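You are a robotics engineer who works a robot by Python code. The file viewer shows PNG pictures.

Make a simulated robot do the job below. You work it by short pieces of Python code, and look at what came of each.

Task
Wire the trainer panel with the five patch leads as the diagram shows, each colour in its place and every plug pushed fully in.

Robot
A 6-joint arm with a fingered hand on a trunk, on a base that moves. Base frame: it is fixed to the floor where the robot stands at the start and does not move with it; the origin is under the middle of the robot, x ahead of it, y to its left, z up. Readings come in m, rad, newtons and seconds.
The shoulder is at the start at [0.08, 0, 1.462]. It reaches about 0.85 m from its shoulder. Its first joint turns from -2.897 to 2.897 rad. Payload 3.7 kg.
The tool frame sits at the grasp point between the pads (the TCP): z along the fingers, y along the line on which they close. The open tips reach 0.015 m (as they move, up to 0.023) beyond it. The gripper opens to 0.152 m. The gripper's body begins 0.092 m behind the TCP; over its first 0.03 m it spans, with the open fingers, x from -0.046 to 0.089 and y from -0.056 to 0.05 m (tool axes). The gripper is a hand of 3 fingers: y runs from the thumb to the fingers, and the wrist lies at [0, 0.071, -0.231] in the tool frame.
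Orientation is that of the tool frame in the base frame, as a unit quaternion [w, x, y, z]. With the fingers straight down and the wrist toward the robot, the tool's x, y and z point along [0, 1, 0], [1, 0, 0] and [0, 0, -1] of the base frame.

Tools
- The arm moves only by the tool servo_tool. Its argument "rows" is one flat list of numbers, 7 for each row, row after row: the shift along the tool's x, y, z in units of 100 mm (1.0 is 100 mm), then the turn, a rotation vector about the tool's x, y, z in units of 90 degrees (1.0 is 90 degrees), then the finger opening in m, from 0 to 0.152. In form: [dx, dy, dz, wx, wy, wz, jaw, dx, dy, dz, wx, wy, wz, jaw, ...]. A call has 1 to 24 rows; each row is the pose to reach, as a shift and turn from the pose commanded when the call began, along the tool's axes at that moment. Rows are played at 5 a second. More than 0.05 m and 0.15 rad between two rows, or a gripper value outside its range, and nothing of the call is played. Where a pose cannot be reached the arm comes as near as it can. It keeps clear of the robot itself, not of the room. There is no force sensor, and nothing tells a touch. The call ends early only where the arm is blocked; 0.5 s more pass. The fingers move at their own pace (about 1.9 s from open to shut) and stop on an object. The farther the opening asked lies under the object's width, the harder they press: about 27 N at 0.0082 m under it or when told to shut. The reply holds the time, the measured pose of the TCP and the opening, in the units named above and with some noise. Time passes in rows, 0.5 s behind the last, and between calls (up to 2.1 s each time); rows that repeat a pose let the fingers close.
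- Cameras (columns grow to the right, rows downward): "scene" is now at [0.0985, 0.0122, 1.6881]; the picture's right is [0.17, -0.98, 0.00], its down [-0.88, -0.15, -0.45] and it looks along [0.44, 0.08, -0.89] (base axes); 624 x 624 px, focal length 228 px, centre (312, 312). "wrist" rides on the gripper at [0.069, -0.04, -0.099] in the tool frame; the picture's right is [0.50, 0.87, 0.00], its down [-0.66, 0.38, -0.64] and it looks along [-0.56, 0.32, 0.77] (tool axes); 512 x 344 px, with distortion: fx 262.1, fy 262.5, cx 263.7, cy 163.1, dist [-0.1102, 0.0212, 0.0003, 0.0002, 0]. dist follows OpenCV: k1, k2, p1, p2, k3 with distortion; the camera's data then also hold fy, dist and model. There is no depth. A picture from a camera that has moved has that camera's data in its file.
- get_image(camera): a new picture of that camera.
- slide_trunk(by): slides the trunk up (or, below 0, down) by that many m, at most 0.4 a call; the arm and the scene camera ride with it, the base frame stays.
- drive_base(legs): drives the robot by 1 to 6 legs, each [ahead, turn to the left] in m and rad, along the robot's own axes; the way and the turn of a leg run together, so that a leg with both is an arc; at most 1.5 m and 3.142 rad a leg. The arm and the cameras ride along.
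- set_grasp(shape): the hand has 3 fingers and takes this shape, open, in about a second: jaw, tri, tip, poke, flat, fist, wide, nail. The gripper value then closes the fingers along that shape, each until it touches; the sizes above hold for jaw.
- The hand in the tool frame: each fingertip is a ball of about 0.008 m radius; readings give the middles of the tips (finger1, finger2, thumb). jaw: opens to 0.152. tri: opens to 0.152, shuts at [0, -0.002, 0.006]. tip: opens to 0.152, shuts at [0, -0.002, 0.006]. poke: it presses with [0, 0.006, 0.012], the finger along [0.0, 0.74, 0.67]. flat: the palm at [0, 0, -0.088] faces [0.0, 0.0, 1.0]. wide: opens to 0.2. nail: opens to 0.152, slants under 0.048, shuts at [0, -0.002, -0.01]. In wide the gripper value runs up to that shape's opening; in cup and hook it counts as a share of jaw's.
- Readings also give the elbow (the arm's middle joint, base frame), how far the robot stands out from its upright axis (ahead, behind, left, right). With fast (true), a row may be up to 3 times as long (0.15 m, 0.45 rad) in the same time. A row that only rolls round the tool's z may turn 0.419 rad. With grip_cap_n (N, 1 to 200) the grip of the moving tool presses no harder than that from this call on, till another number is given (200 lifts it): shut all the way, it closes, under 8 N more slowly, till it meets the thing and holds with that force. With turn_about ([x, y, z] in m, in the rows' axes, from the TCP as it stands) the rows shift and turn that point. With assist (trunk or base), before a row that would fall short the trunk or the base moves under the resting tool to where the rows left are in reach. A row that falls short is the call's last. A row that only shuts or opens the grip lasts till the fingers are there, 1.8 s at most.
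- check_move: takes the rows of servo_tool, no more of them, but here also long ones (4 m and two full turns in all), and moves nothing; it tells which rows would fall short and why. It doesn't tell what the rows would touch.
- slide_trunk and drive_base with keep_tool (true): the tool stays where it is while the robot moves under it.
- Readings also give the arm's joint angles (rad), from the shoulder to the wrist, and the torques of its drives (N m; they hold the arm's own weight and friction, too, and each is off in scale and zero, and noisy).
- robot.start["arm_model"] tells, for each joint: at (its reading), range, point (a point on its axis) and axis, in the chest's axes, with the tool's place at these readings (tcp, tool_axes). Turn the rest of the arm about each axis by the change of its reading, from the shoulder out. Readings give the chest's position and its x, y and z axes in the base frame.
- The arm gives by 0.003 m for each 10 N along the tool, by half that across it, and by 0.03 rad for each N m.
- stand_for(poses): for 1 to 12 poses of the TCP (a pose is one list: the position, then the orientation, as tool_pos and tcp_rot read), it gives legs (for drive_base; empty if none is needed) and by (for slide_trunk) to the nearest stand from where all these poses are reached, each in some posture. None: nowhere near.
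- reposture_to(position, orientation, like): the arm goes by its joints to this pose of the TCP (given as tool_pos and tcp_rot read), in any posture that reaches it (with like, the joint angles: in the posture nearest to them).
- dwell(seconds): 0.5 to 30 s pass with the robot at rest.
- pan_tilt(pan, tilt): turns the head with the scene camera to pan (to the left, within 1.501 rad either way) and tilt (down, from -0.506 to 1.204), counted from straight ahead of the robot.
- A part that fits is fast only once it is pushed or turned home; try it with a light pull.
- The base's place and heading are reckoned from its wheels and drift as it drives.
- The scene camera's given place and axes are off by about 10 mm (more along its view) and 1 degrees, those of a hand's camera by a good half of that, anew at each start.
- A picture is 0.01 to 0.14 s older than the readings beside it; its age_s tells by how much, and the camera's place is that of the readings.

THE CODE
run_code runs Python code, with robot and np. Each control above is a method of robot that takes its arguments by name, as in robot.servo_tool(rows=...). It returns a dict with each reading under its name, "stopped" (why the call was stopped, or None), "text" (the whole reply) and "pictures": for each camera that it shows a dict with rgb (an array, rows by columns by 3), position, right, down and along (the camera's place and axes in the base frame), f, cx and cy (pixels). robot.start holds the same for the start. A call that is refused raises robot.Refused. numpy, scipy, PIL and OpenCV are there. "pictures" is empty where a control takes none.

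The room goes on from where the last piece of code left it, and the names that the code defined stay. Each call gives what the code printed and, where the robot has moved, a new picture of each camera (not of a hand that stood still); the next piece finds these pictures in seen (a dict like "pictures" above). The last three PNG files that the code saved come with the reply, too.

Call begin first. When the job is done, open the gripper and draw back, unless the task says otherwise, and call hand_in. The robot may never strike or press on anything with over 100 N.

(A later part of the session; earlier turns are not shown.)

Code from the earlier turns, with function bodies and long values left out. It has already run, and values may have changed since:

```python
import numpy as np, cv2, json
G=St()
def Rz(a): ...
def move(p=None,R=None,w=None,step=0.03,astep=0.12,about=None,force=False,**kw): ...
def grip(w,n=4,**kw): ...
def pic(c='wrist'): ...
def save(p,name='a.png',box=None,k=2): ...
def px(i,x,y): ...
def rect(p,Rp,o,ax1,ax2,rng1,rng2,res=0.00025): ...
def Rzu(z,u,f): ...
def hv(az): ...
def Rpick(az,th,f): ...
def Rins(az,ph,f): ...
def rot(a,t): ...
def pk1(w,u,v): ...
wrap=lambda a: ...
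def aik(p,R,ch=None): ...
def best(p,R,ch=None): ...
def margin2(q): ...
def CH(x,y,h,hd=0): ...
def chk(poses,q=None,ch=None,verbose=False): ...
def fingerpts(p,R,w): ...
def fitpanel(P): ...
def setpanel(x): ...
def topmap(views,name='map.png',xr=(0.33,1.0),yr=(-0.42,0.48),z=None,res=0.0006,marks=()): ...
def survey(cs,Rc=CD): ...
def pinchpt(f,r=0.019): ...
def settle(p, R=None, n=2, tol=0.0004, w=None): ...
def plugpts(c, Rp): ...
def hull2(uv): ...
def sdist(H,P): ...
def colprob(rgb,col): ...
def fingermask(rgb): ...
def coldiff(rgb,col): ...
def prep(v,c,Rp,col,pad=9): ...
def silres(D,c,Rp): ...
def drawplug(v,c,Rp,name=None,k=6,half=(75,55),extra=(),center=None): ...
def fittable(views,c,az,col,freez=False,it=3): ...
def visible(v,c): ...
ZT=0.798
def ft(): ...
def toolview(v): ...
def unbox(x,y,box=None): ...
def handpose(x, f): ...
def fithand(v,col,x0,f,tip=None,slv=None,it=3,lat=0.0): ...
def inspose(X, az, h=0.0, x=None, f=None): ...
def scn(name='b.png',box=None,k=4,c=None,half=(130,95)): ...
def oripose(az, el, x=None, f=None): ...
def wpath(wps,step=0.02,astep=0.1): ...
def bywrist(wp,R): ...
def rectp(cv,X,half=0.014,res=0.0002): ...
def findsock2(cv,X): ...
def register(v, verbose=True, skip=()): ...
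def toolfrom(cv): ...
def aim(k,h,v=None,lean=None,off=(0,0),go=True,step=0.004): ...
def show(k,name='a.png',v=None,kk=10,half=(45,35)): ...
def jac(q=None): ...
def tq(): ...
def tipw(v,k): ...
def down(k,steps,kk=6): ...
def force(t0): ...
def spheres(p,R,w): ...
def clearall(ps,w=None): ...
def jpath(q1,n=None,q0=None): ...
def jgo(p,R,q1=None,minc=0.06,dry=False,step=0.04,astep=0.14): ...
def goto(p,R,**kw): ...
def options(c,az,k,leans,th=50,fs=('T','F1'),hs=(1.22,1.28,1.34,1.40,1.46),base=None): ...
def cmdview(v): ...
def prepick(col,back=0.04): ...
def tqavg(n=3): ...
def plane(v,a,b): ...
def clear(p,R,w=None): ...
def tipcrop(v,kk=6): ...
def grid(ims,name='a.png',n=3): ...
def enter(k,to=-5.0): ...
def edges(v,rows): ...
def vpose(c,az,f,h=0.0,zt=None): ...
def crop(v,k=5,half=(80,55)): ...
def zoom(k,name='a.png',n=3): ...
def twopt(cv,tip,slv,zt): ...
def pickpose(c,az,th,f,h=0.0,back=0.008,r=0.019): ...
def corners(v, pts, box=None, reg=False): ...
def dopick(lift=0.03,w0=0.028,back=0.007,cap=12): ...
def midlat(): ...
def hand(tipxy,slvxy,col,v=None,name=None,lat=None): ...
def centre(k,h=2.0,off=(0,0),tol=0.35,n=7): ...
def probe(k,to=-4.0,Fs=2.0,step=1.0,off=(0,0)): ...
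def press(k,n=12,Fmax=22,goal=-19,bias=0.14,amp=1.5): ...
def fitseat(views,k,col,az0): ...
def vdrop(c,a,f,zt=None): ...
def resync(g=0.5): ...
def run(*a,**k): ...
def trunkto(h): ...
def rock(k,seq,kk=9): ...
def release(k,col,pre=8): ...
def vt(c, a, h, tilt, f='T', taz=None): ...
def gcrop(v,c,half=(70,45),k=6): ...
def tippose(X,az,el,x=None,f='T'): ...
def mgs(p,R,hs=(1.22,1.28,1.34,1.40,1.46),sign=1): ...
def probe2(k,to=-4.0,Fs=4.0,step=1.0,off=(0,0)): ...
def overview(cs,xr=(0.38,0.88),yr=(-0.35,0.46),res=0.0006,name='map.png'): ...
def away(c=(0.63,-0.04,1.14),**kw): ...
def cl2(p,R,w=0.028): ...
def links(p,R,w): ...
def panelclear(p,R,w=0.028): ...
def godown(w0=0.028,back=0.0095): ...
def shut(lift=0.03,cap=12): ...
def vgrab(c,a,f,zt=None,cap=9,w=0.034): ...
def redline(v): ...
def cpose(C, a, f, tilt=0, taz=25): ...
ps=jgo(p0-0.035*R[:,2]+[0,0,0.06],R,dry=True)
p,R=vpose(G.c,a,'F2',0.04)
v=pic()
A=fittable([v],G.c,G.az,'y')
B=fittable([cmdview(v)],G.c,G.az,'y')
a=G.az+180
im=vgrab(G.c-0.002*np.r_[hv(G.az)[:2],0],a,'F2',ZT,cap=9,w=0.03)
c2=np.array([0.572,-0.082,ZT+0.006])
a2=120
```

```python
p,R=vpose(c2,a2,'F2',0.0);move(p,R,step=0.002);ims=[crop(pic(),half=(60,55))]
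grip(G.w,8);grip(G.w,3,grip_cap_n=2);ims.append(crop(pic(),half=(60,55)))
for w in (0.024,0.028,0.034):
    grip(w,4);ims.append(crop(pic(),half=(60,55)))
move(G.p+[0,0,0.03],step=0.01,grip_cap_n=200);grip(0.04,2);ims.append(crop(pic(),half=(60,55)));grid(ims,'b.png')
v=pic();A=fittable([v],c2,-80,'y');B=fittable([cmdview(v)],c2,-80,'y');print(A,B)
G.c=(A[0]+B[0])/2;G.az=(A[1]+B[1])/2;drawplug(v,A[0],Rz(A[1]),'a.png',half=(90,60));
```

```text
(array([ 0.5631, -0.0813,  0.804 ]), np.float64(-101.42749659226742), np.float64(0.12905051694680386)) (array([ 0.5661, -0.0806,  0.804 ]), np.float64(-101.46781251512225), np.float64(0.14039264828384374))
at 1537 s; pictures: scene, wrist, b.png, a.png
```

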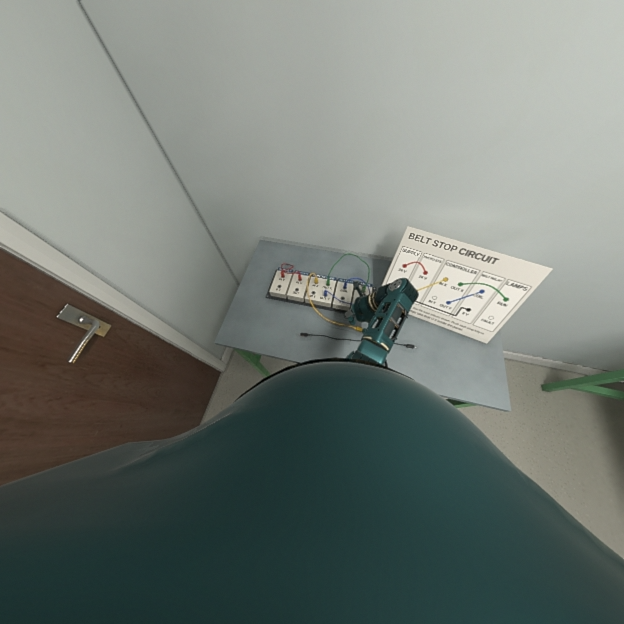

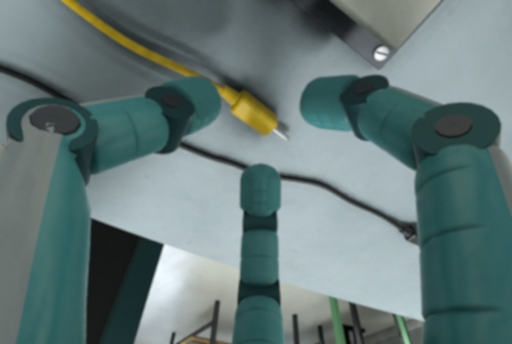

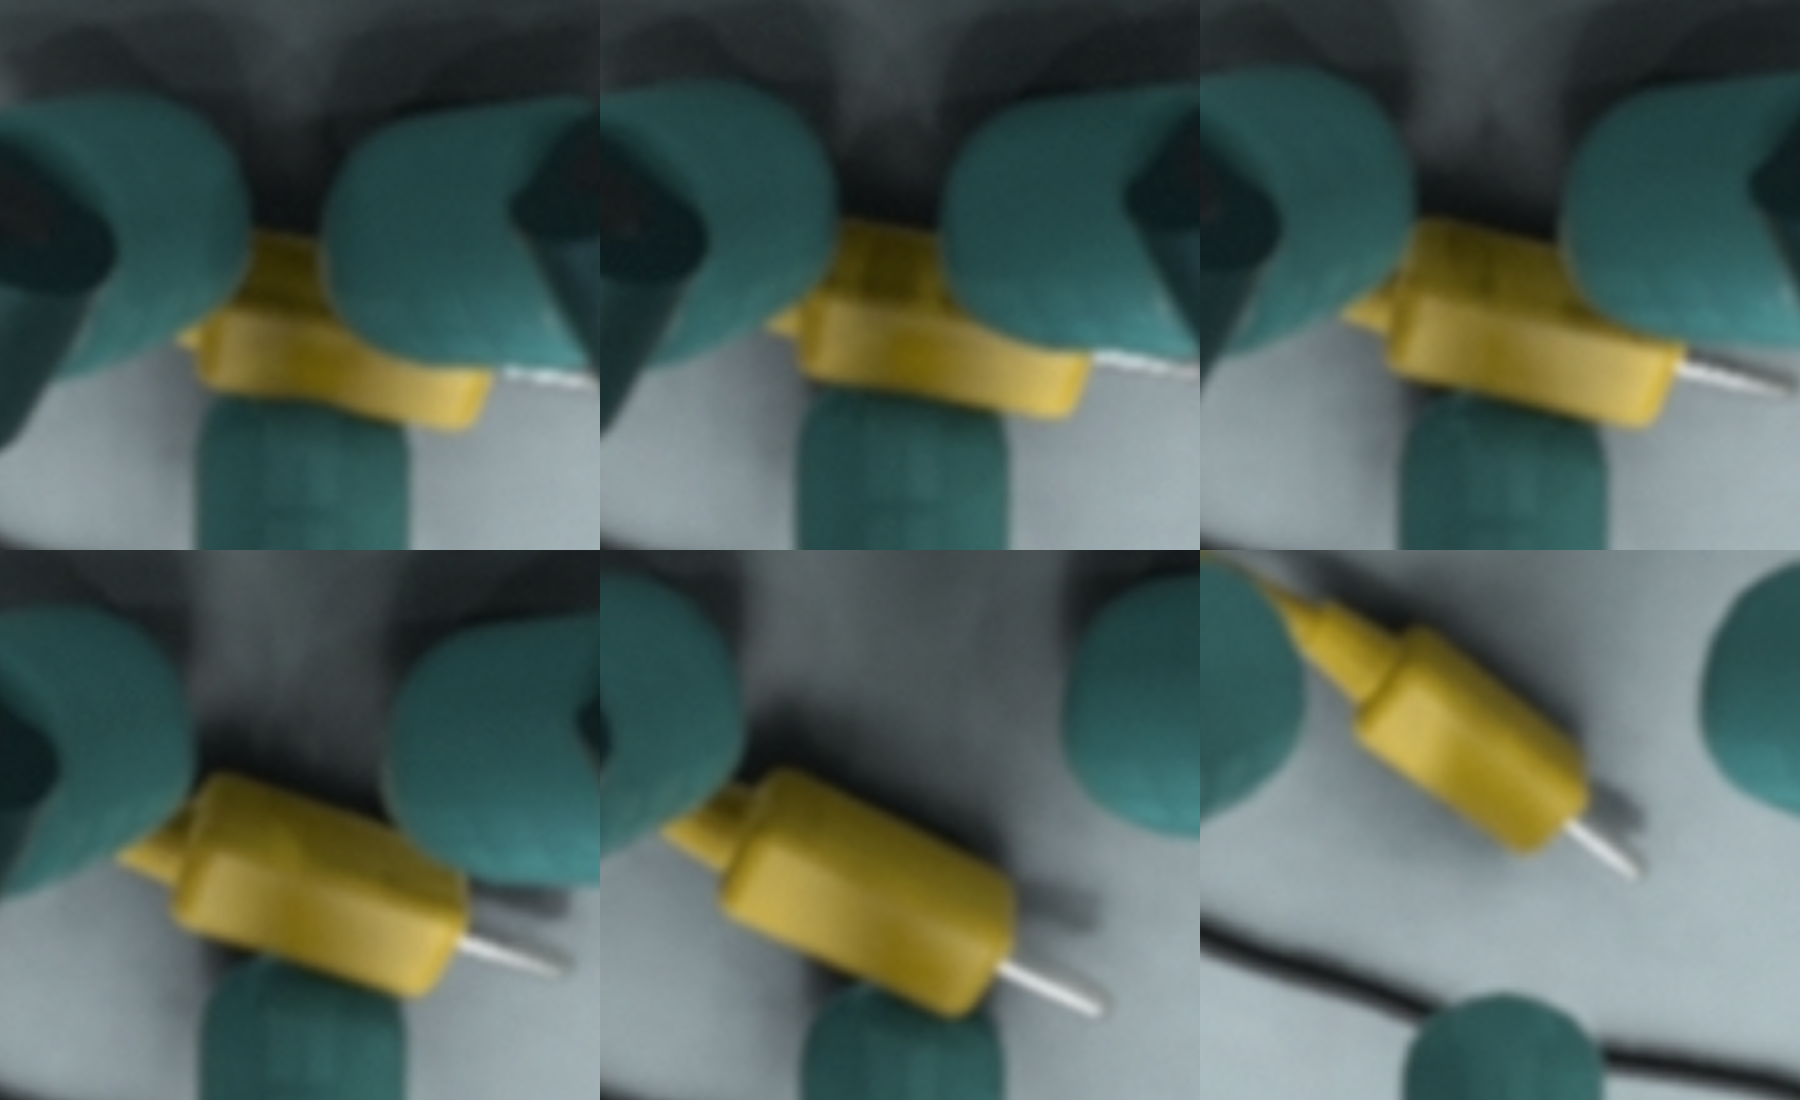

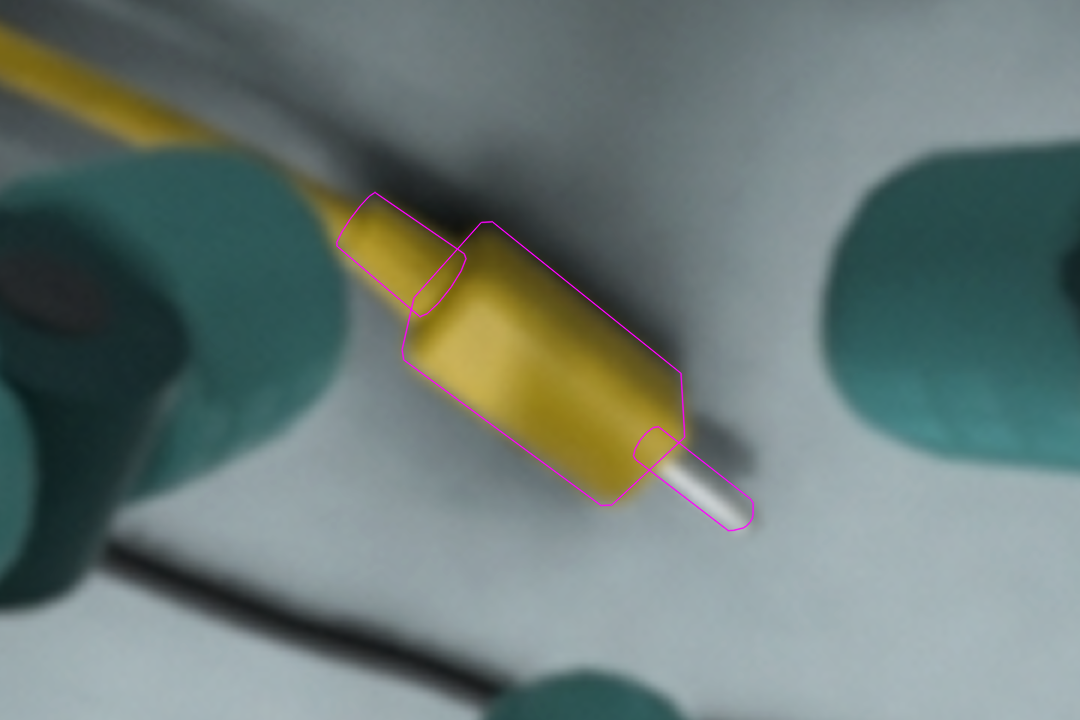

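```python
for cc in [(0.565,-0.081),(0.556,-0.095),(0.552,-0.105)]:
  for az in (-90,-94,-98):
    pp=pickpose(cc,az,49,'T',back=0.0095);print(cc,az,mgs(*pp,hs=(1.22,1.26,1.30,1.34,1.37)),panelclear(*pp),panelclear(*pp,0.04))
pp=pickpose((0.556,-0.095),-94,49,'T',back=0.0095)
P,r=links(*pp,0.028);L=(P-G.panel[:3])@Rz(G.panel[3]);d=np.c_[np.abs(L[:,0]-0.005)-0.06,np.abs(L[:,1]+0.165)-0.20,L[:,2]]
D=(np.linalg.norm(np.maximum(d,0),axis=1)+np.minimum(d.max(1),0)-r);i=np.argsort(D)[:4];print(P[i],r[i],D[i]);print(G.panel)
```

```text
(0.565, -0.081) -90 [(0.07, 1.4, -1.7), (0.07, 1.2, -1.6), (0.08, 1.0, -1.4), (0.1, 0.7, -1.2), None] 0.0113 0.0085
(0.565, -0.081) -94 [(0.02, 1.3, -1.7), (0.01, 1.1, -1.5), (0.03, 0.9, -1.3), (0.07, 0.6, -1.1), None] 0.007 0.0042
(0.565, -0.081) -98 [(-0.04, 1.2, -1.7), (-0.04, 1.1, -1.5), (-0.02, 0.8, -1.3), None, None] 0.003 0.0001
(0.556, -0.095) -90 [(0.1, 1.5, -1.8), (0.09, 1.3, -1.6), (0.1, 1.1, -1.4), (0.12, 0.8, -1.2), (0.16, 0.5, -1.0)] 0.0196 0.0168
(0.556, -0.095) -94 [(0.04, 1.4, -1.7), (0.04, 1.2, -1.6), (0.05, 1.0, -1.4), (0.08, 0.7, -1.1), None] 0.0154 0.0125
(0.556, -0.095) -98 [(-0.01, 1.3, -1.7), (-0.02, 1.1, -1.5), (-0.0, 0.9, -1.3), (0.05, 0.5, -1.0), None] 0.0114 0.0084
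(0.552, -0.105) -90 [(0.12, 1.5, -1.8), (0.11, 1.3, -1.6), (0.12, 1.1, -1.4), (0.14, 0.9, -1.2), (0.17, 0.6, -1.0)] 0.0231 0.0203
(0.552, -0.105) -94 [(0.06, 1.4, -1.8), (0.06, 1.3, -1.6), (0.07, 1.1, -1.4), (0.09, 0.8, -1.2), None] 0.0189 0.016
(0.552, -0.105) -98 [(0.01, 1.3, -1.7), (0.0, 1.2, -1.6), (0.02, 1.0, -1.4), (0.05, 0.6, -1.1), None] 0.0149 0.0119
[[ 0.6087 -0.0384  0.828 ]
 [ 0.6087 -0.0384  0.828 ]
 [ 0.6051 -0.0275  0.8405]
 [ 0.6028 -0.0458  0.8252]] [0.014  0.014  0.015  0.0135] [0.0154 0.0154 0.0185 0.0213]
[ 0.7071  0.2558  0.8424 -2.7253]
at 1537 s; pictures: none, as the robot has not moved
```

```python
a=G.az+180
p,R=vpose(G.c,a,'F2',0.04);run([(p,R)],step=0.012,astep=0.12,w=0.04);grip(0.04,2)
v=pic();A=fittable([v],G.c,G.az,'y');B=fittable([cmdview(v)],G.c,G.az,'y');print(A,B)
G.c=(A[0]+B[0])/2;G.az=(A[1]+B[1])/2;a=G.az+180
im=vgrab(G.c,a,'F2',ZT,cap=9,w=0.03)
c2=np.array([0.558,-0.102,ZT+0.006]);a2=100
run([vpose(c2+[-0.006,0,0],a+5,'F2',0.006),vpose(c2,a2,'F2',0.006)],step=0.008,astep=0.08,minc=0.0)
p,R=vpose(c2,a2,'F2',0.0);move(p,R,step=0.002);grip(G.w,3,grip_cap_n=2)
for w in (0.024,0.028,0.034): grip(w,3)
move(G.p+[0,0,0.03],step=0.01,grip_cap_n=200);grip(0.04,2)
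v=pic();A=fittable([v],c2,-95,'y');B=fittable([cmdview(v)],c2,-95,'y');print(A,B)
G.c=(A[0]+B[0])/2;G.az=(A[1]+B[1])/2;drawplug(v,A[0],Rz(A[1]),'a.png',half=(90,60));
```

```text
n 7 margin 0.21 jump 0.09 [ 0.38  0.2   0.    1.54  0.65 -1.49  1.95] {'table': 0.031, 'panel': 0.023, 'card': 0.095, 'wall': 0.258, 'left': 0.607}
(array([ 0.5656, -0.0798,  0.804 ]), np.float64(-101.33339185157145), np.float64(0.1340858855435659)) (array([ 0.5665, -0.0805,  0.804 ]), np.float64(-101.71467147153665), np.float64(0.13514746558227686))
[-0.5  0.   0.6]
0.0197 [[10.0, 5.8, 4.1], [-15.7, 9.3, 5.9], [-0.3, -13.2, 3.9]]
0.0197 [[10.0, 5.8, 4.1], [-15.7, 9.3, 5.9], [-0.3, -13.2, 3.9]]
n 8 margin 0.37 jump 0.06 [ 0.44  0.3   0.    1.28  0.7  -1.63  1.5 ] {'table': 0.006, 'panel': 0.031, 'card': 0.083, 'wall': 0.264, 'left': 0.634}
(array([ 0.5546, -0.0985,  0.804 ]), np.float64(-110.51210616410027), np.float64(0.12296551414433647)) (array([ 0.5529, -0.0985,  0.804 ]), np.float64(-110.60855463898031), np.float64(0.11932954858164253))
at 1555 s; pictures: scene, wrist, a.png
```

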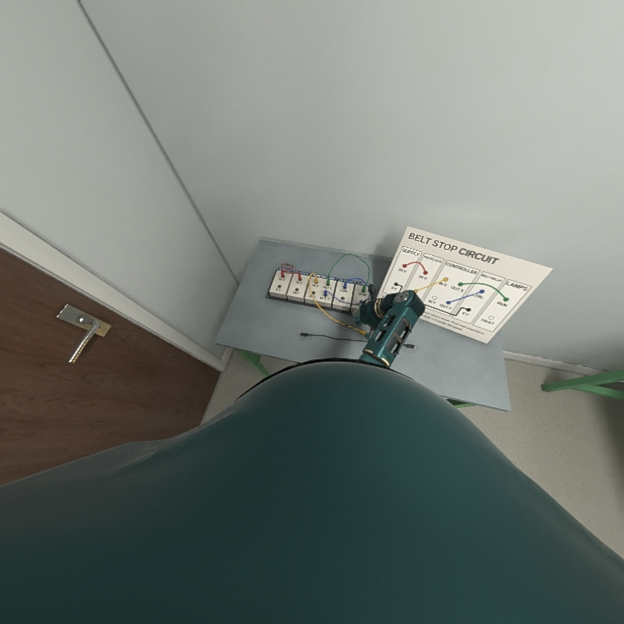

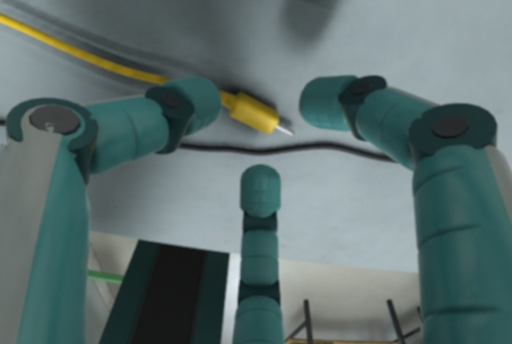

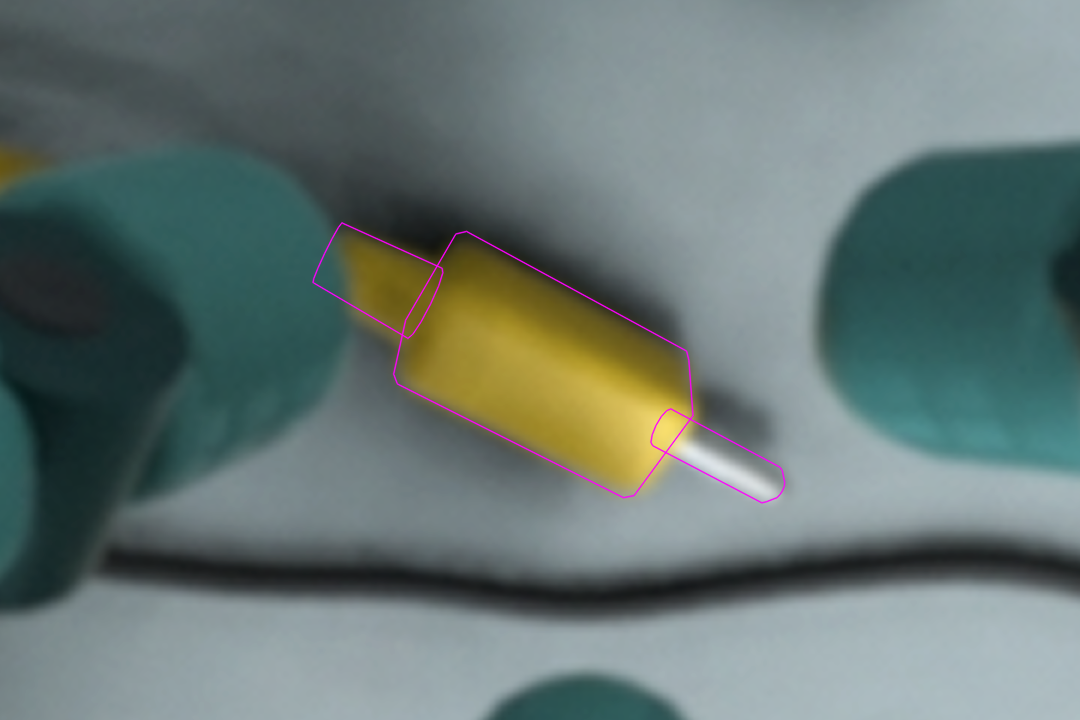

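```python
def relay(c2,a2,col,f='F2',da=180,exp=None,cap=9):
    a=G.az+da
    p,R=vpose(G.c,a,f,0.04);run([(p,R)],step=0.012,astep=0.12,w=0.04);grip(0.04,2)
    v=pic();A=fittable([v],G.c,G.az,col);B=fittable([cmdview(v)],G.c,G.az,col);print(A,B)
    G.c=(A[0]+B[0])/2;G.az=(A[1]+B[1])/2;a=G.az+da
    im=vgrab(G.c,a,f,ZT,cap=cap,w=0.03)
    c2=np.array([c2[0],c2[1],ZT+0.006])
    run([vpose(c2+[-0.006,0,0],(a+a2)/2,f,0.006),vpose(c2,a2,f,0.006)],step=0.008,astep=0.08,minc=0.0)
    p,R=vpose(c2,a2,f,0.0);move(p,R,step=0.002);grip(G.w,3,grip_cap_n=2)
    for w in (0.024,0.028,0.034): grip(w,3)
    move(G.p+[0,0,0.03],step=0.01,grip_cap_n=200);grip(0.04,2)
    e=a2-da if exp is None else exp
    v=pic();A=fittable([v],c2,e,col);B=fittable([cmdview(v)],c2,e,col);print(A,B)
    G.c=(A[0]+B[0])/2;G.az=(A[1]+B[1])/2;drawplug(v,A[0],Rz(A[1]),'a.png',half=(90,60))
relay((0.574,-0.080),112,'y',exp=-98)
G.f='T';G.th=49;G.zt=ZT
for az in (-90,-93,-96):
    pp=pickpose(G.c,az,49,'T',back=0.0095);print(az,mgs(*pp,hs=(1.26,1.30,1.32,1.34)),panelclear(*pp),panelclear(*pp,0.04))
```

```text
n 5 margin 0.35 jump 0.1 [ 0.42  0.16  0.    1.6   0.62 -1.44  2.05] {'table': 0.032, 'panel': 0.044, 'card': 0.1, 'wall': 0.268, 'left': 0.634}
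(array([ 0.5531, -0.0997,  0.804 ]), np.float64(-110.31997286453004), np.float64(0.13679029076920218)) (array([ 0.5542, -0.0987,  0.804 ]), np.float64(-110.25603440981136), np.float64(0.1417670397442275))
[-0.5  0.  -0.1]
0.0178 [[13.4, 8.1, 4.5], [-14.2, 8.3, 5.9], [0.5, -12.3, 4.3]]
0.019 [[14.2, 7.7, 5.2], [-13.2, 8.1, 4.9], [0.5, -14.2, 4.4]]
n 10 margin 0.32 jump 0.06 [ 0.37  0.37  0.    1.17  0.68 -1.69  1.37] {'table': 0.006, 'panel': 0.015, 'card': 0.083, 'wall': 0.255, 'left': 0.614}
(array([ 0.5689, -0.0789,  0.804 ]), np.float64(-99.79844385320396), np.float64(0.12408718071678315)) (array([ 0.5691, -0.0788,  0.804 ]), np.float64(-100.05582065015234), np.float64(0.12052278027625392))
-90 [(0.07, 1.2, -1.6), (0.08, 1.0, -1.4), (0.09, 0.9, -1.3), (0.11, 0.7, -1.1)] 0.0074 0.0046
-93 [(0.03, 1.1, -1.5), (0.04, 0.9, -1.3), (0.05, 0.8, -1.2), (0.08, 0.5, -1.1)] 0.0042 0.0013
-96 [(-0.01, 1.1, -1.5), (0.0, 0.8, -1.3), (0.02, 0.7, -1.2), None] 0.0011 -0.0018
at 1573 s; pictures: scene, wrist, a.png
```

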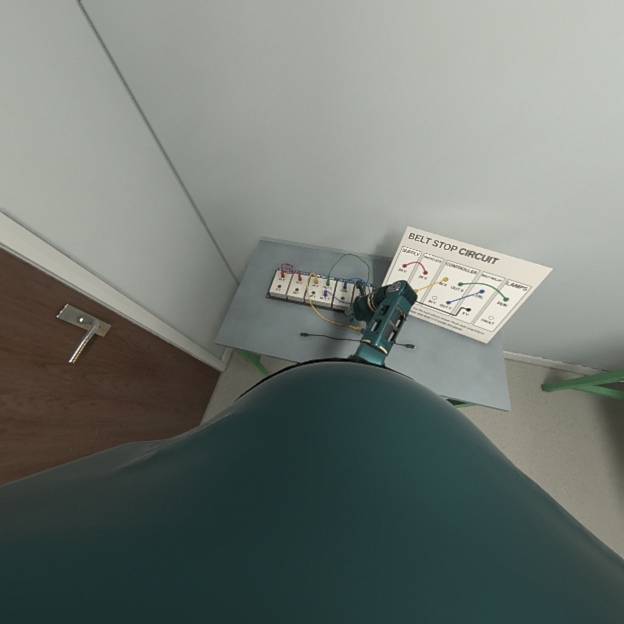

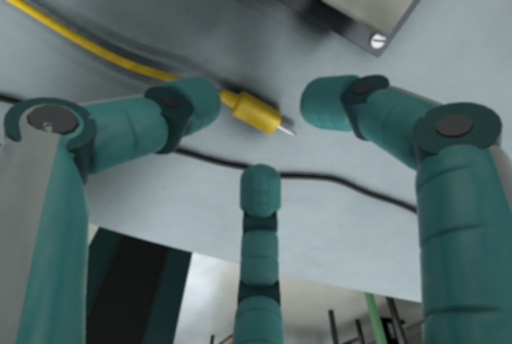

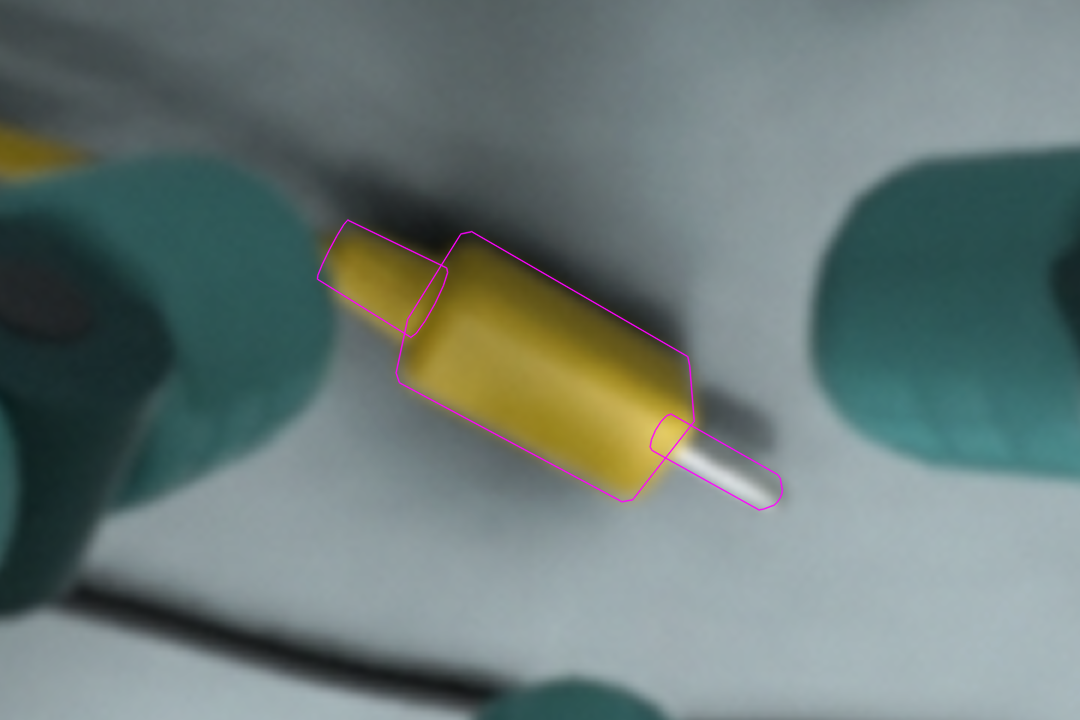

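```python
G.cy=G.c.copy();G.azy=G.az
p0,R=pickpose(G.c-[0.002,0,0],-92,49,'T',back=0.0095)
pp=p0-0.035*R[:,2]+[0,0,0.08]
print(mgs(pp,R,hs=(1.32,1.36,1.40)))
p,Rv=vpose(G.c,95,'F2',0.12);print(mgs(p,Rv,hs=(1.40,)))
run([(p,Rv)],step=0.02,w=0.04)
ps=jgo(pp,R,dry=True)
print(np.array([a for a,b in ps])[::3].round(3))
```

```text
[(-0.02, 1.3, -1.7), (-0.02, 1.1, -1.5), (-0.0, 0.9, -1.3)]
[(0.14, 1.7, 1.9)]
n 5 margin 0.15 jump 0.1 [ 0.38  0.31  0.    1.69  0.73 -1.86  1.9 ] {'table': 0.048, 'panel': 0.027, 'card': 0.103, 'wall': 0.256, 'left': 0.606}
Traceback (most recent call last):
  File "code228", line 7, in <module>
    ps=jgo(pp,R,dry=True)
  File "code55", line 27, in jgo
    o=[q for q in aik(p,R) if margin(q)>0.0];q1=min(o,key=lambda q:np.abs(q-q0).sum())
                                                ~~~^^^^^^^^^^^^^^^^^^^^^^^^^^^^^^^^^^^
ValueError: min() iterable argument is empty
at 1575 s; pictures: scene, wrist
```

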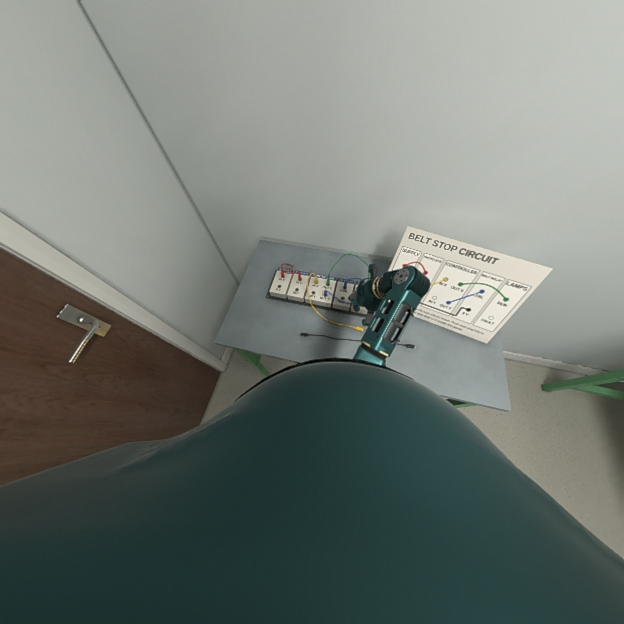

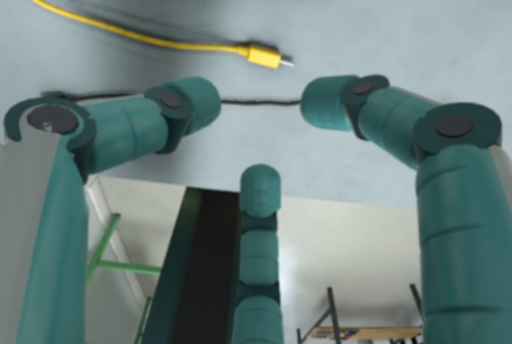

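```python
p0,R=pickpose(G.c-[0.004,0,0],-82,49,'T',back=0.0095)
pp=p0-0.025*R[:,2]+[0,0,0.09]
print(mgs(pp,R,hs=(1.32,1.36,1.40)))
ps=jgo(pp,R,dry=True)
print(np.array([a for a,b in ps])[::3].round(3))
for az in (-86,-89,-92):
    p1,R1=pickpose(G.c-[0.002,0,0],az,49,'T',back=0.0095)
    print(az,mgs(p1-0.03*R1[:,2],R1,hs=(1.30,1.32,1.34)),panelclear(p1-0.03*R1[:,2],R1,0.04),mgs(p1+[0,0,0.02],R1,hs=(1.30,1.32,1.34)),mgs(p1,R1,hs=(1.30,1.32,1.34)),panelclear(p1,R1))
```

```text
[(0.14, 1.5, -1.8), (0.13, 1.4, -1.6), (0.13, 1.2, -1.5)]
jgo n 51 {'table': 0.049, 'panel': 0.009, 'card': 0.072, 'wall': 0.255, 'left': 0.381} box [ 0.56 -0.12  0.88] [ 0.64 -0.05  0.93] [-0.44  0.29  0.    1.19 -1.52 -1.87 -1.46]
[[ 0.576 -0.083  0.931]
 [ 0.585 -0.096  0.918]
 [ 0.595 -0.107  0.909]
 [ 0.605 -0.114  0.903]
 [ 0.614 -0.118  0.9  ]
 [ 0.623 -0.117  0.898]
 [ 0.631 -0.113  0.896]
 [ 0.637 -0.106  0.894]
 [ 0.64  -0.096  0.891]
 [ 0.64  -0.086  0.888]
 [ 0.637 -0.076  0.884]
 [ 0.63  -0.067  0.882]
 [ 0.621 -0.061  0.881]
 [ 0.609 -0.056  0.883]
 [ 0.596 -0.054  0.888]
 [ 0.583 -0.053  0.899]
 [ 0.57  -0.052  0.914]]
-86 [(0.07, 1.2, -1.5), (0.08, 1.1, -1.4), (0.09, 0.9, -1.3)] 0.0141 [(0.12, 1.2, -1.5), (0.13, 1.1, -1.4), (0.13, 1.0, -1.3)] [(0.13, 1.1, -1.4), (0.13, 1.0, -1.3), (0.15, 0.8, -1.2)] 0.0138
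-89 [(0.03, 1.1, -1.5), (0.04, 1.0, -1.4), (0.05, 0.8, -1.2)] 0.0095 [(0.08, 1.1, -1.5), (0.09, 1.0, -1.4), (0.1, 0.9, -1.3)] [(0.09, 1.0, -1.4), (0.1, 0.9, -1.3), (0.11, 0.7, -1.2)] 0.0105
-92 [(-0.0, 1.0, -1.4), (0.01, 0.9, -1.3), (0.02, 0.7, -1.2)] 0.0051 [(0.04, 1.1, -1.5), (0.05, 1.0, -1.4), (0.06, 0.8, -1.2)] [(0.05, 1.0, -1.4), (0.06, 0.8, -1.2), (0.08, 0.6, -1.1)] 0.0072
at 1575 s; pictures: none, as the robot has not moved
```

```python
p,Rv=vpose(G.c-[0.03,0,0],70,'F2',0.17);run([(p,Rv)],step=0.02,w=0.04)
pp=p0-0.025*R[:,2]+[-0.02,-0.02,0.18]
print(mgs(pp,R,hs=(1.32,1.36,1.40)))
ps=jgo(pp,R,dry=True)
print(np.array([a for a,b in ps])[::3].round(3))
```

```text
n 5 margin 0.15 jump 0.09 [ 0.39  0.22  0.    2.04  0.63 -1.83  2.36] {'table': 0.13, 'panel': 0.099, 'card': 0.154, 'wall': 0.262, 'left': 0.613}
[(0.2, 1.9, -2.2), (0.18, 1.8, -2.0), (0.17, 1.7, -1.9)]
jgo n 57 {'table': 0.148, 'panel': 0.106, 'card': 0.114, 'wall': 0.25, 'left': 0.401} box [ 0.54 -0.16  0.98] [ 0.66 -0.07  1.02] [-0.42  0.19  0.    1.66 -1.63 -1.84 -1.86]
[[ 0.547 -0.088  0.983]
 [ 0.557 -0.11   0.977]
 [ 0.569 -0.129  0.975]
 [ 0.581 -0.144  0.978]
 [ 0.595 -0.154  0.984]
 [ 0.608 -0.159  0.991]
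 [ 0.622 -0.158  0.998]
 [ 0.634 -0.152  1.003]
 [ 0.645 -0.142  1.007]
 [ 0.653 -0.13   1.007]
 [ 0.657 -0.116  1.005]
 [ 0.657 -0.102  1.001]
 [ 0.653 -0.09   0.995]
 [ 0.644 -0.08   0.989]
 [ 0.632 -0.074  0.985]
 [ 0.616 -0.07   0.983]
 [ 0.598 -0.069  0.985]
 [ 0.577 -0.07   0.992]
 [ 0.556 -0.071  1.005]]
at 1576 s; pictures: scene, wrist
```

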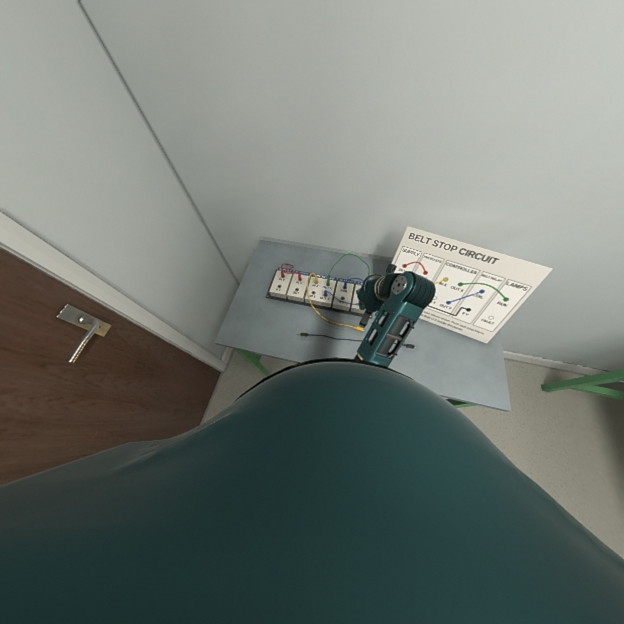

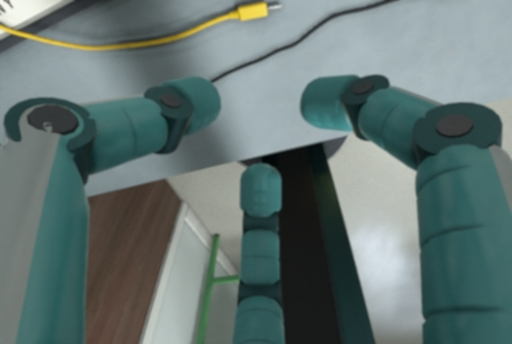

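```python
jgo(pp,R,minc=0.08);trunkto(1.325)
run([(p0-0.025*R[:,2]+[0,0,0.05],R)],step=0.02,w=0.04)
p1,R1=pickpose(G.c-[0.002,0,0],-88,49,'T',back=0.0095)
run([(p1-0.028*R1[:,2]+[0,0,0.004],R1)],step=0.012,w=0.038);grip(0.038,2);v=pic()
A=fittable([v],G.c,G.az,'y');B=fittable([cmdview(v)],G.c,G.az,'y');print(A,B)
G.c=(A[0]+B[0])/2;G.az=(A[1]+B[1])/2;G.v=v;drawplug(v,A[0],Rz(A[1]),'a.png',half=(90,60));
```

```text
jgo n 57 {'table': 0.148, 'panel': 0.106, 'card': 0.114, 'wall': 0.25, 'left': 0.401} box [ 0.54 -0.16  0.98] [ 0.66 -0.07  1.02] [-0.42  0.19  0.    1.66 -1.63 -1.84 -1.86]
trunk 1.3271 margin 0.16 [0.7 2.  0.7]
n 7 margin 0.13 jump 0.09 [-0.45  0.27  0.    1.35 -1.57 -1.88 -1.62] {'table': 0.062, 'panel': 0.048, 'card': 0.143, 'wall': 0.321, 'left': 0.381}
n 4 margin 0.05 jump 0.11 [-0.43  0.4   0.    0.98 -1.47 -1.95 -1.35] {'table': 0.018, 'panel': 0.012, 'card': 0.119, 'wall': 0.311, 'left': 0.376}
(array([ 0.5696, -0.0821,  0.804 ]), np.float64(-98.2512627013986), np.float64(0.15240120661226167)) (array([ 0.569 , -0.0814,  0.804 ]), np.float64(-98.19174680282235), np.float64(0.16147971100653216))
at 1594 s; pictures: scene, wrist, a.png
```

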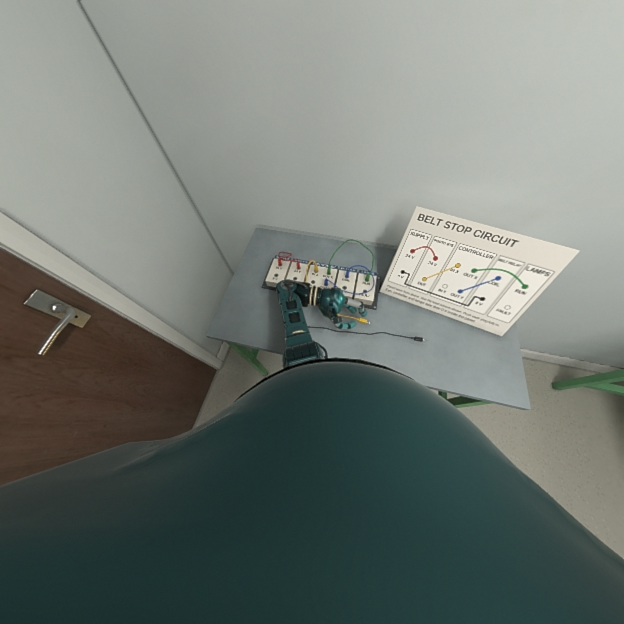

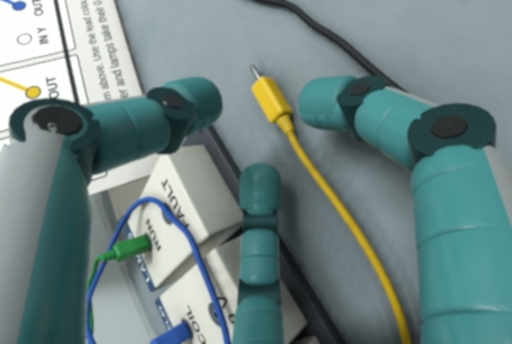

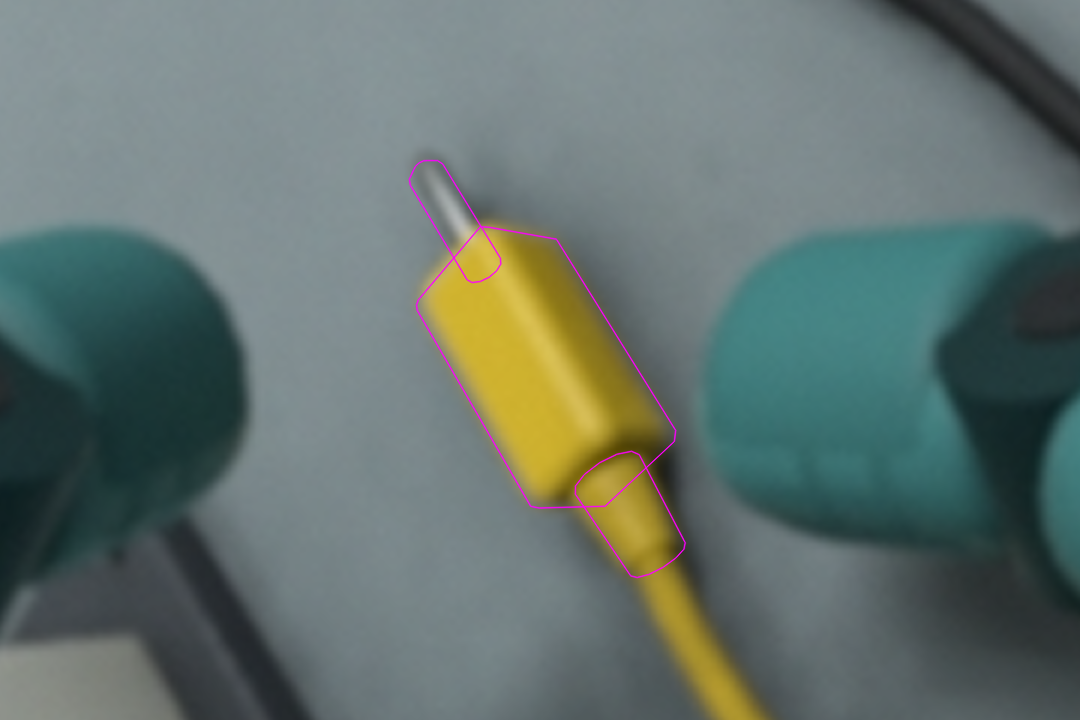

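```python
G.cy=G.c.copy();G.azy=G.az
G.c=G.c-[0.001,0,0];G.az=-93
pp=pickpose(G.c,G.az,49,'T',back=0.0095);print(mgs(*pp,hs=(1.327,)),mgs(pp[0]+[0,0,0.02],pp[1],hs=(1.327,)),panelclear(*pp))
godown()
```

```text
[(0.06, 0.7, -1.2)] [(0.05, 0.9, -1.3)] 0.0047
n 4 margin 0.05 jump 0.03 [-0.35  0.45  0.    0.88 -1.45 -1.96 -1.3 ] {'table': 0.018, 'panel': 0.006, 'card': 0.105, 'wall': 0.306, 'left': 0.382}
3 [-0.4  1.   0.6] | 1 [ 0.   0.1 -0.2] | -1 [-0.2  0.9  1.5] | -2 [-0.1  0.1  2.2] | -3 [-1.   1.6  5.5] |
at 1600 s; pictures: scene, wrist, a.png
```

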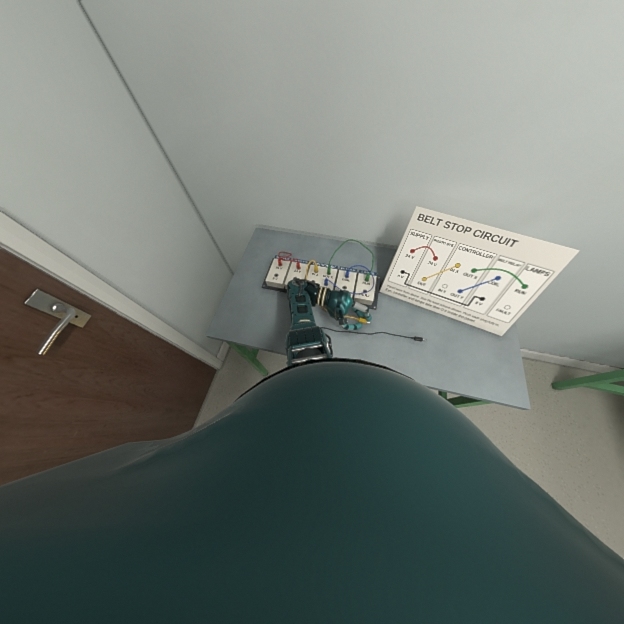

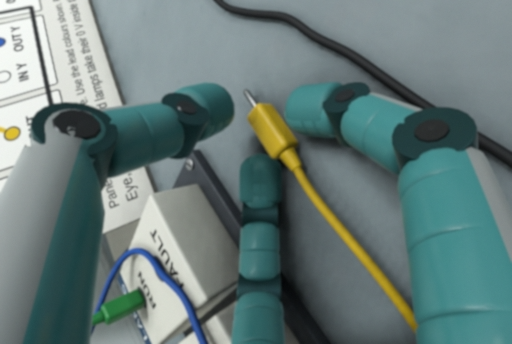

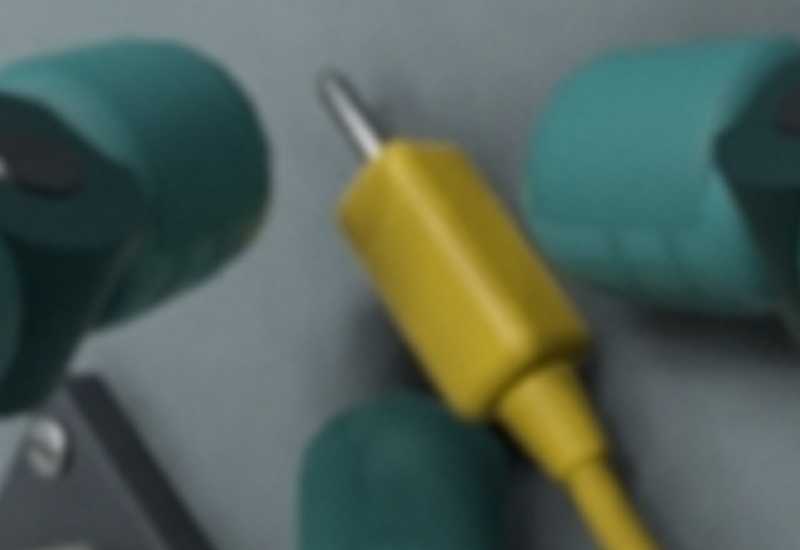

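```python
shut()
```

```text
0.021 [-0.4  1.5  5.3] 0.0204 | 0.016 [-0.3  2.4  5.2] 0.0163 | 0.006 [-0.1  1.2  3.9] 0.0141 | 
 0.0141 [[12.3, 7.0, 4.9], [-11.7, 7.2, 4.7], [-0.2, -4.1, 0.8]]
0.0145 [[12.3, 7.0, 4.9], [-11.7, 7.2, 4.7], [0.2, -3.9, 0.4]]
at 1607 s; pictures: scene, wrist, a.png, b.png
```

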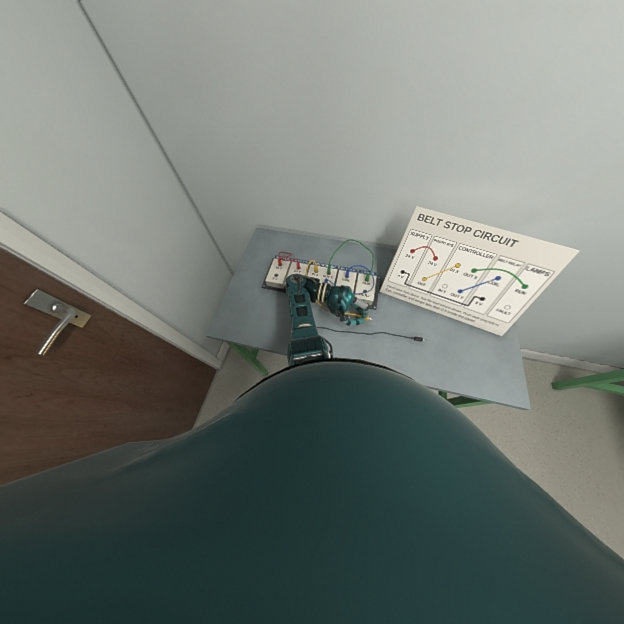

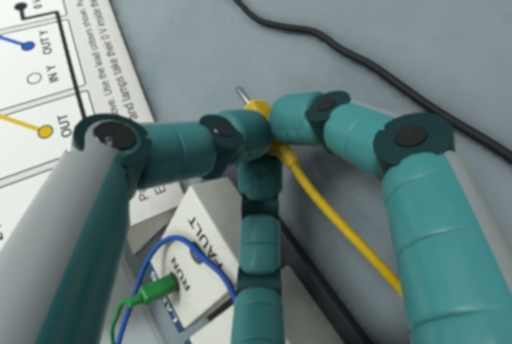

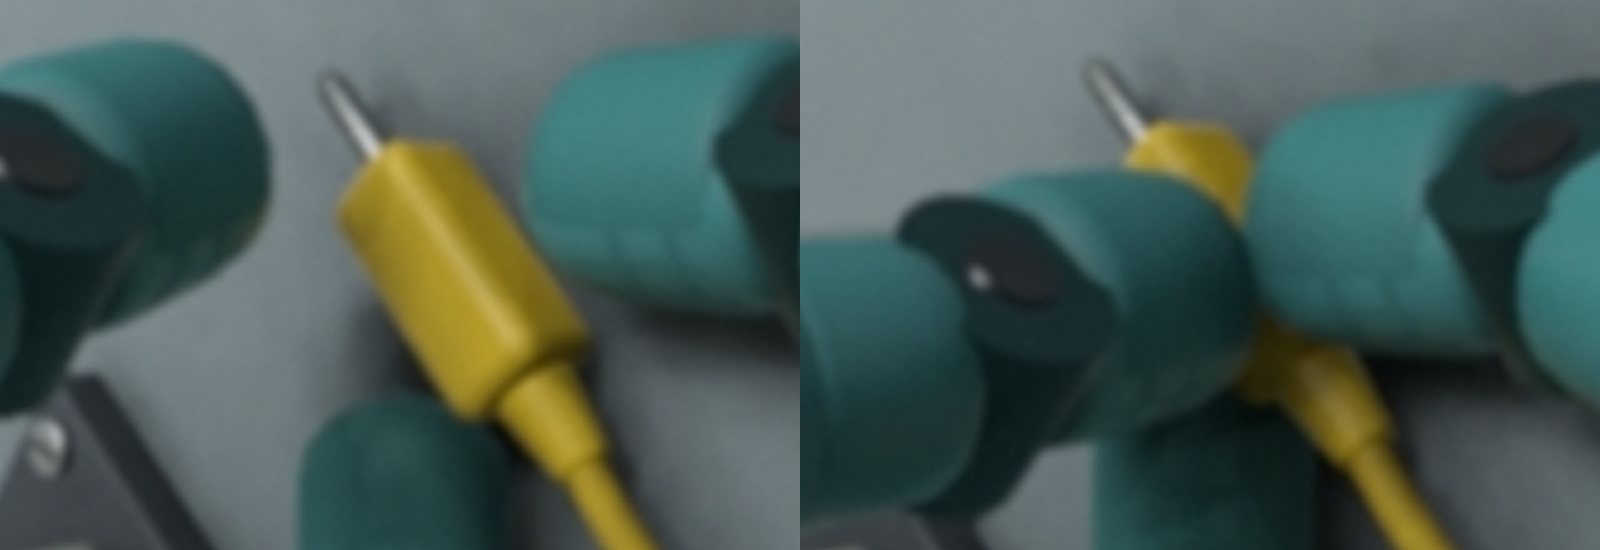

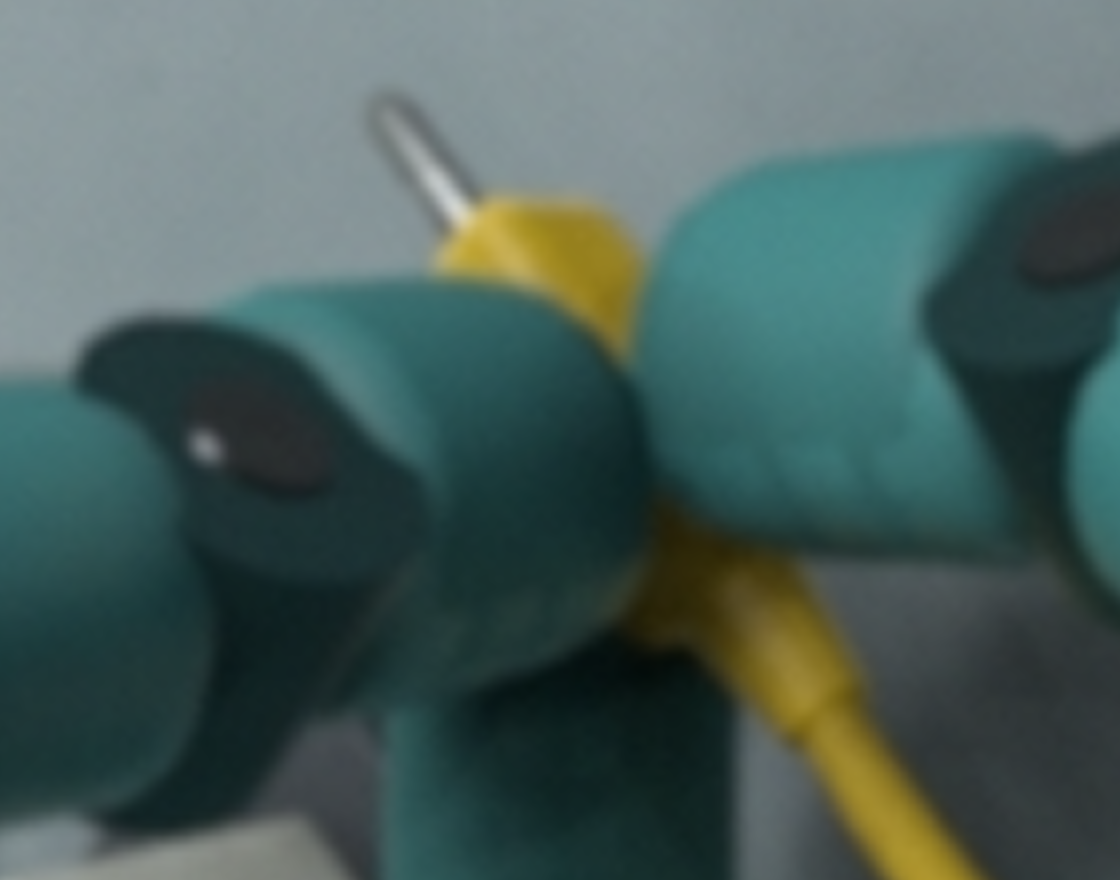

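```python
hand((386,106),(828,712),'y',name='a.png')
```

```text
in hand [-0.9 -1.8 15.5 42.6 -4.1  0.2] [237.8125  87.8125] [293.0625 163.5625] lat -0.21
at 1607 s; pictures: a.png
```

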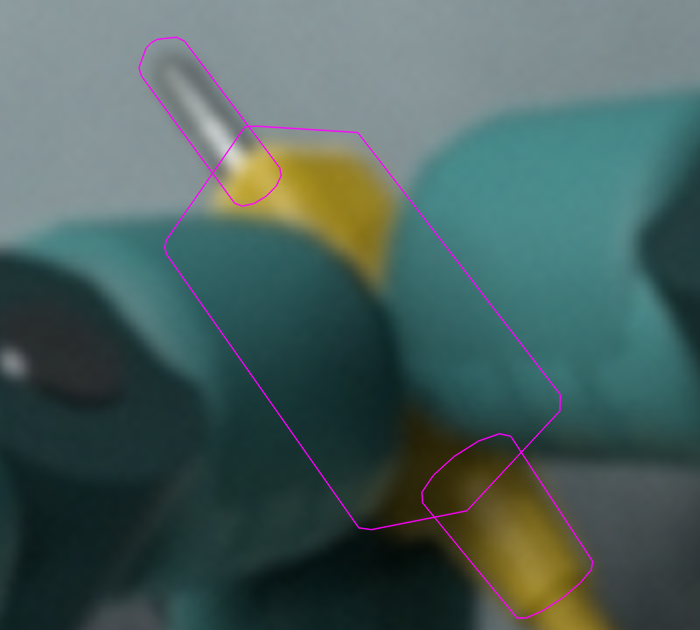

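```python
k='POUT';G.lean=188
run([tippose((0.565,-0.115,0.875),-94,3)],step=0.01)
trunkto(1.40)
ps=[tippose((0.56,-0.09,0.885),-110,30),tippose((0.565,-0.03,0.895),-138,55)]
run(ps,step=0.012,astep=0.08)
trunkto(1.44)
print(G.r['width'],ft());scn('a.png',c=(320,290),half=90,k=5)
```

```text
n 5 margin 0.05 jump 0.09 [-0.33  0.33  0.    1.32 -1.5  -1.91 -1.63] {'table': 0.036, 'panel': 0.02, 'card': 0.12, 'wall': 0.31, 'left': 0.403}
trunk 1.3944 margin 0.1 [-0.1  0.1  0.1]
n 16 margin -0.32 jump 0.07 [-0.04  0.38  0.    1.62 -0.58 -2.33 -1.06] {'table': 0.073, 'panel': 0.057, 'card': 0.139, 'wall': 0.283, 'left': 0.421}
Traceback (most recent call last):
  File "code235", line 5, in <module>
    run(ps,step=0.012,astep=0.08)
    ~~~^^^^^^^^^^^^^^^^^^^^^^^^^^
  File "code95", line 6, in run
    r=_run(*a,**k)
  File "code55", line 41, in run
    if e or j>0.8 or min(cl.values())<minc: raise Exception('path fails')
                                            ^^^^^^^^^^^^^^^^^^^^^^^^^^^^^
Exception: path fails
at 1610 s; pictures: scene, wrist
```

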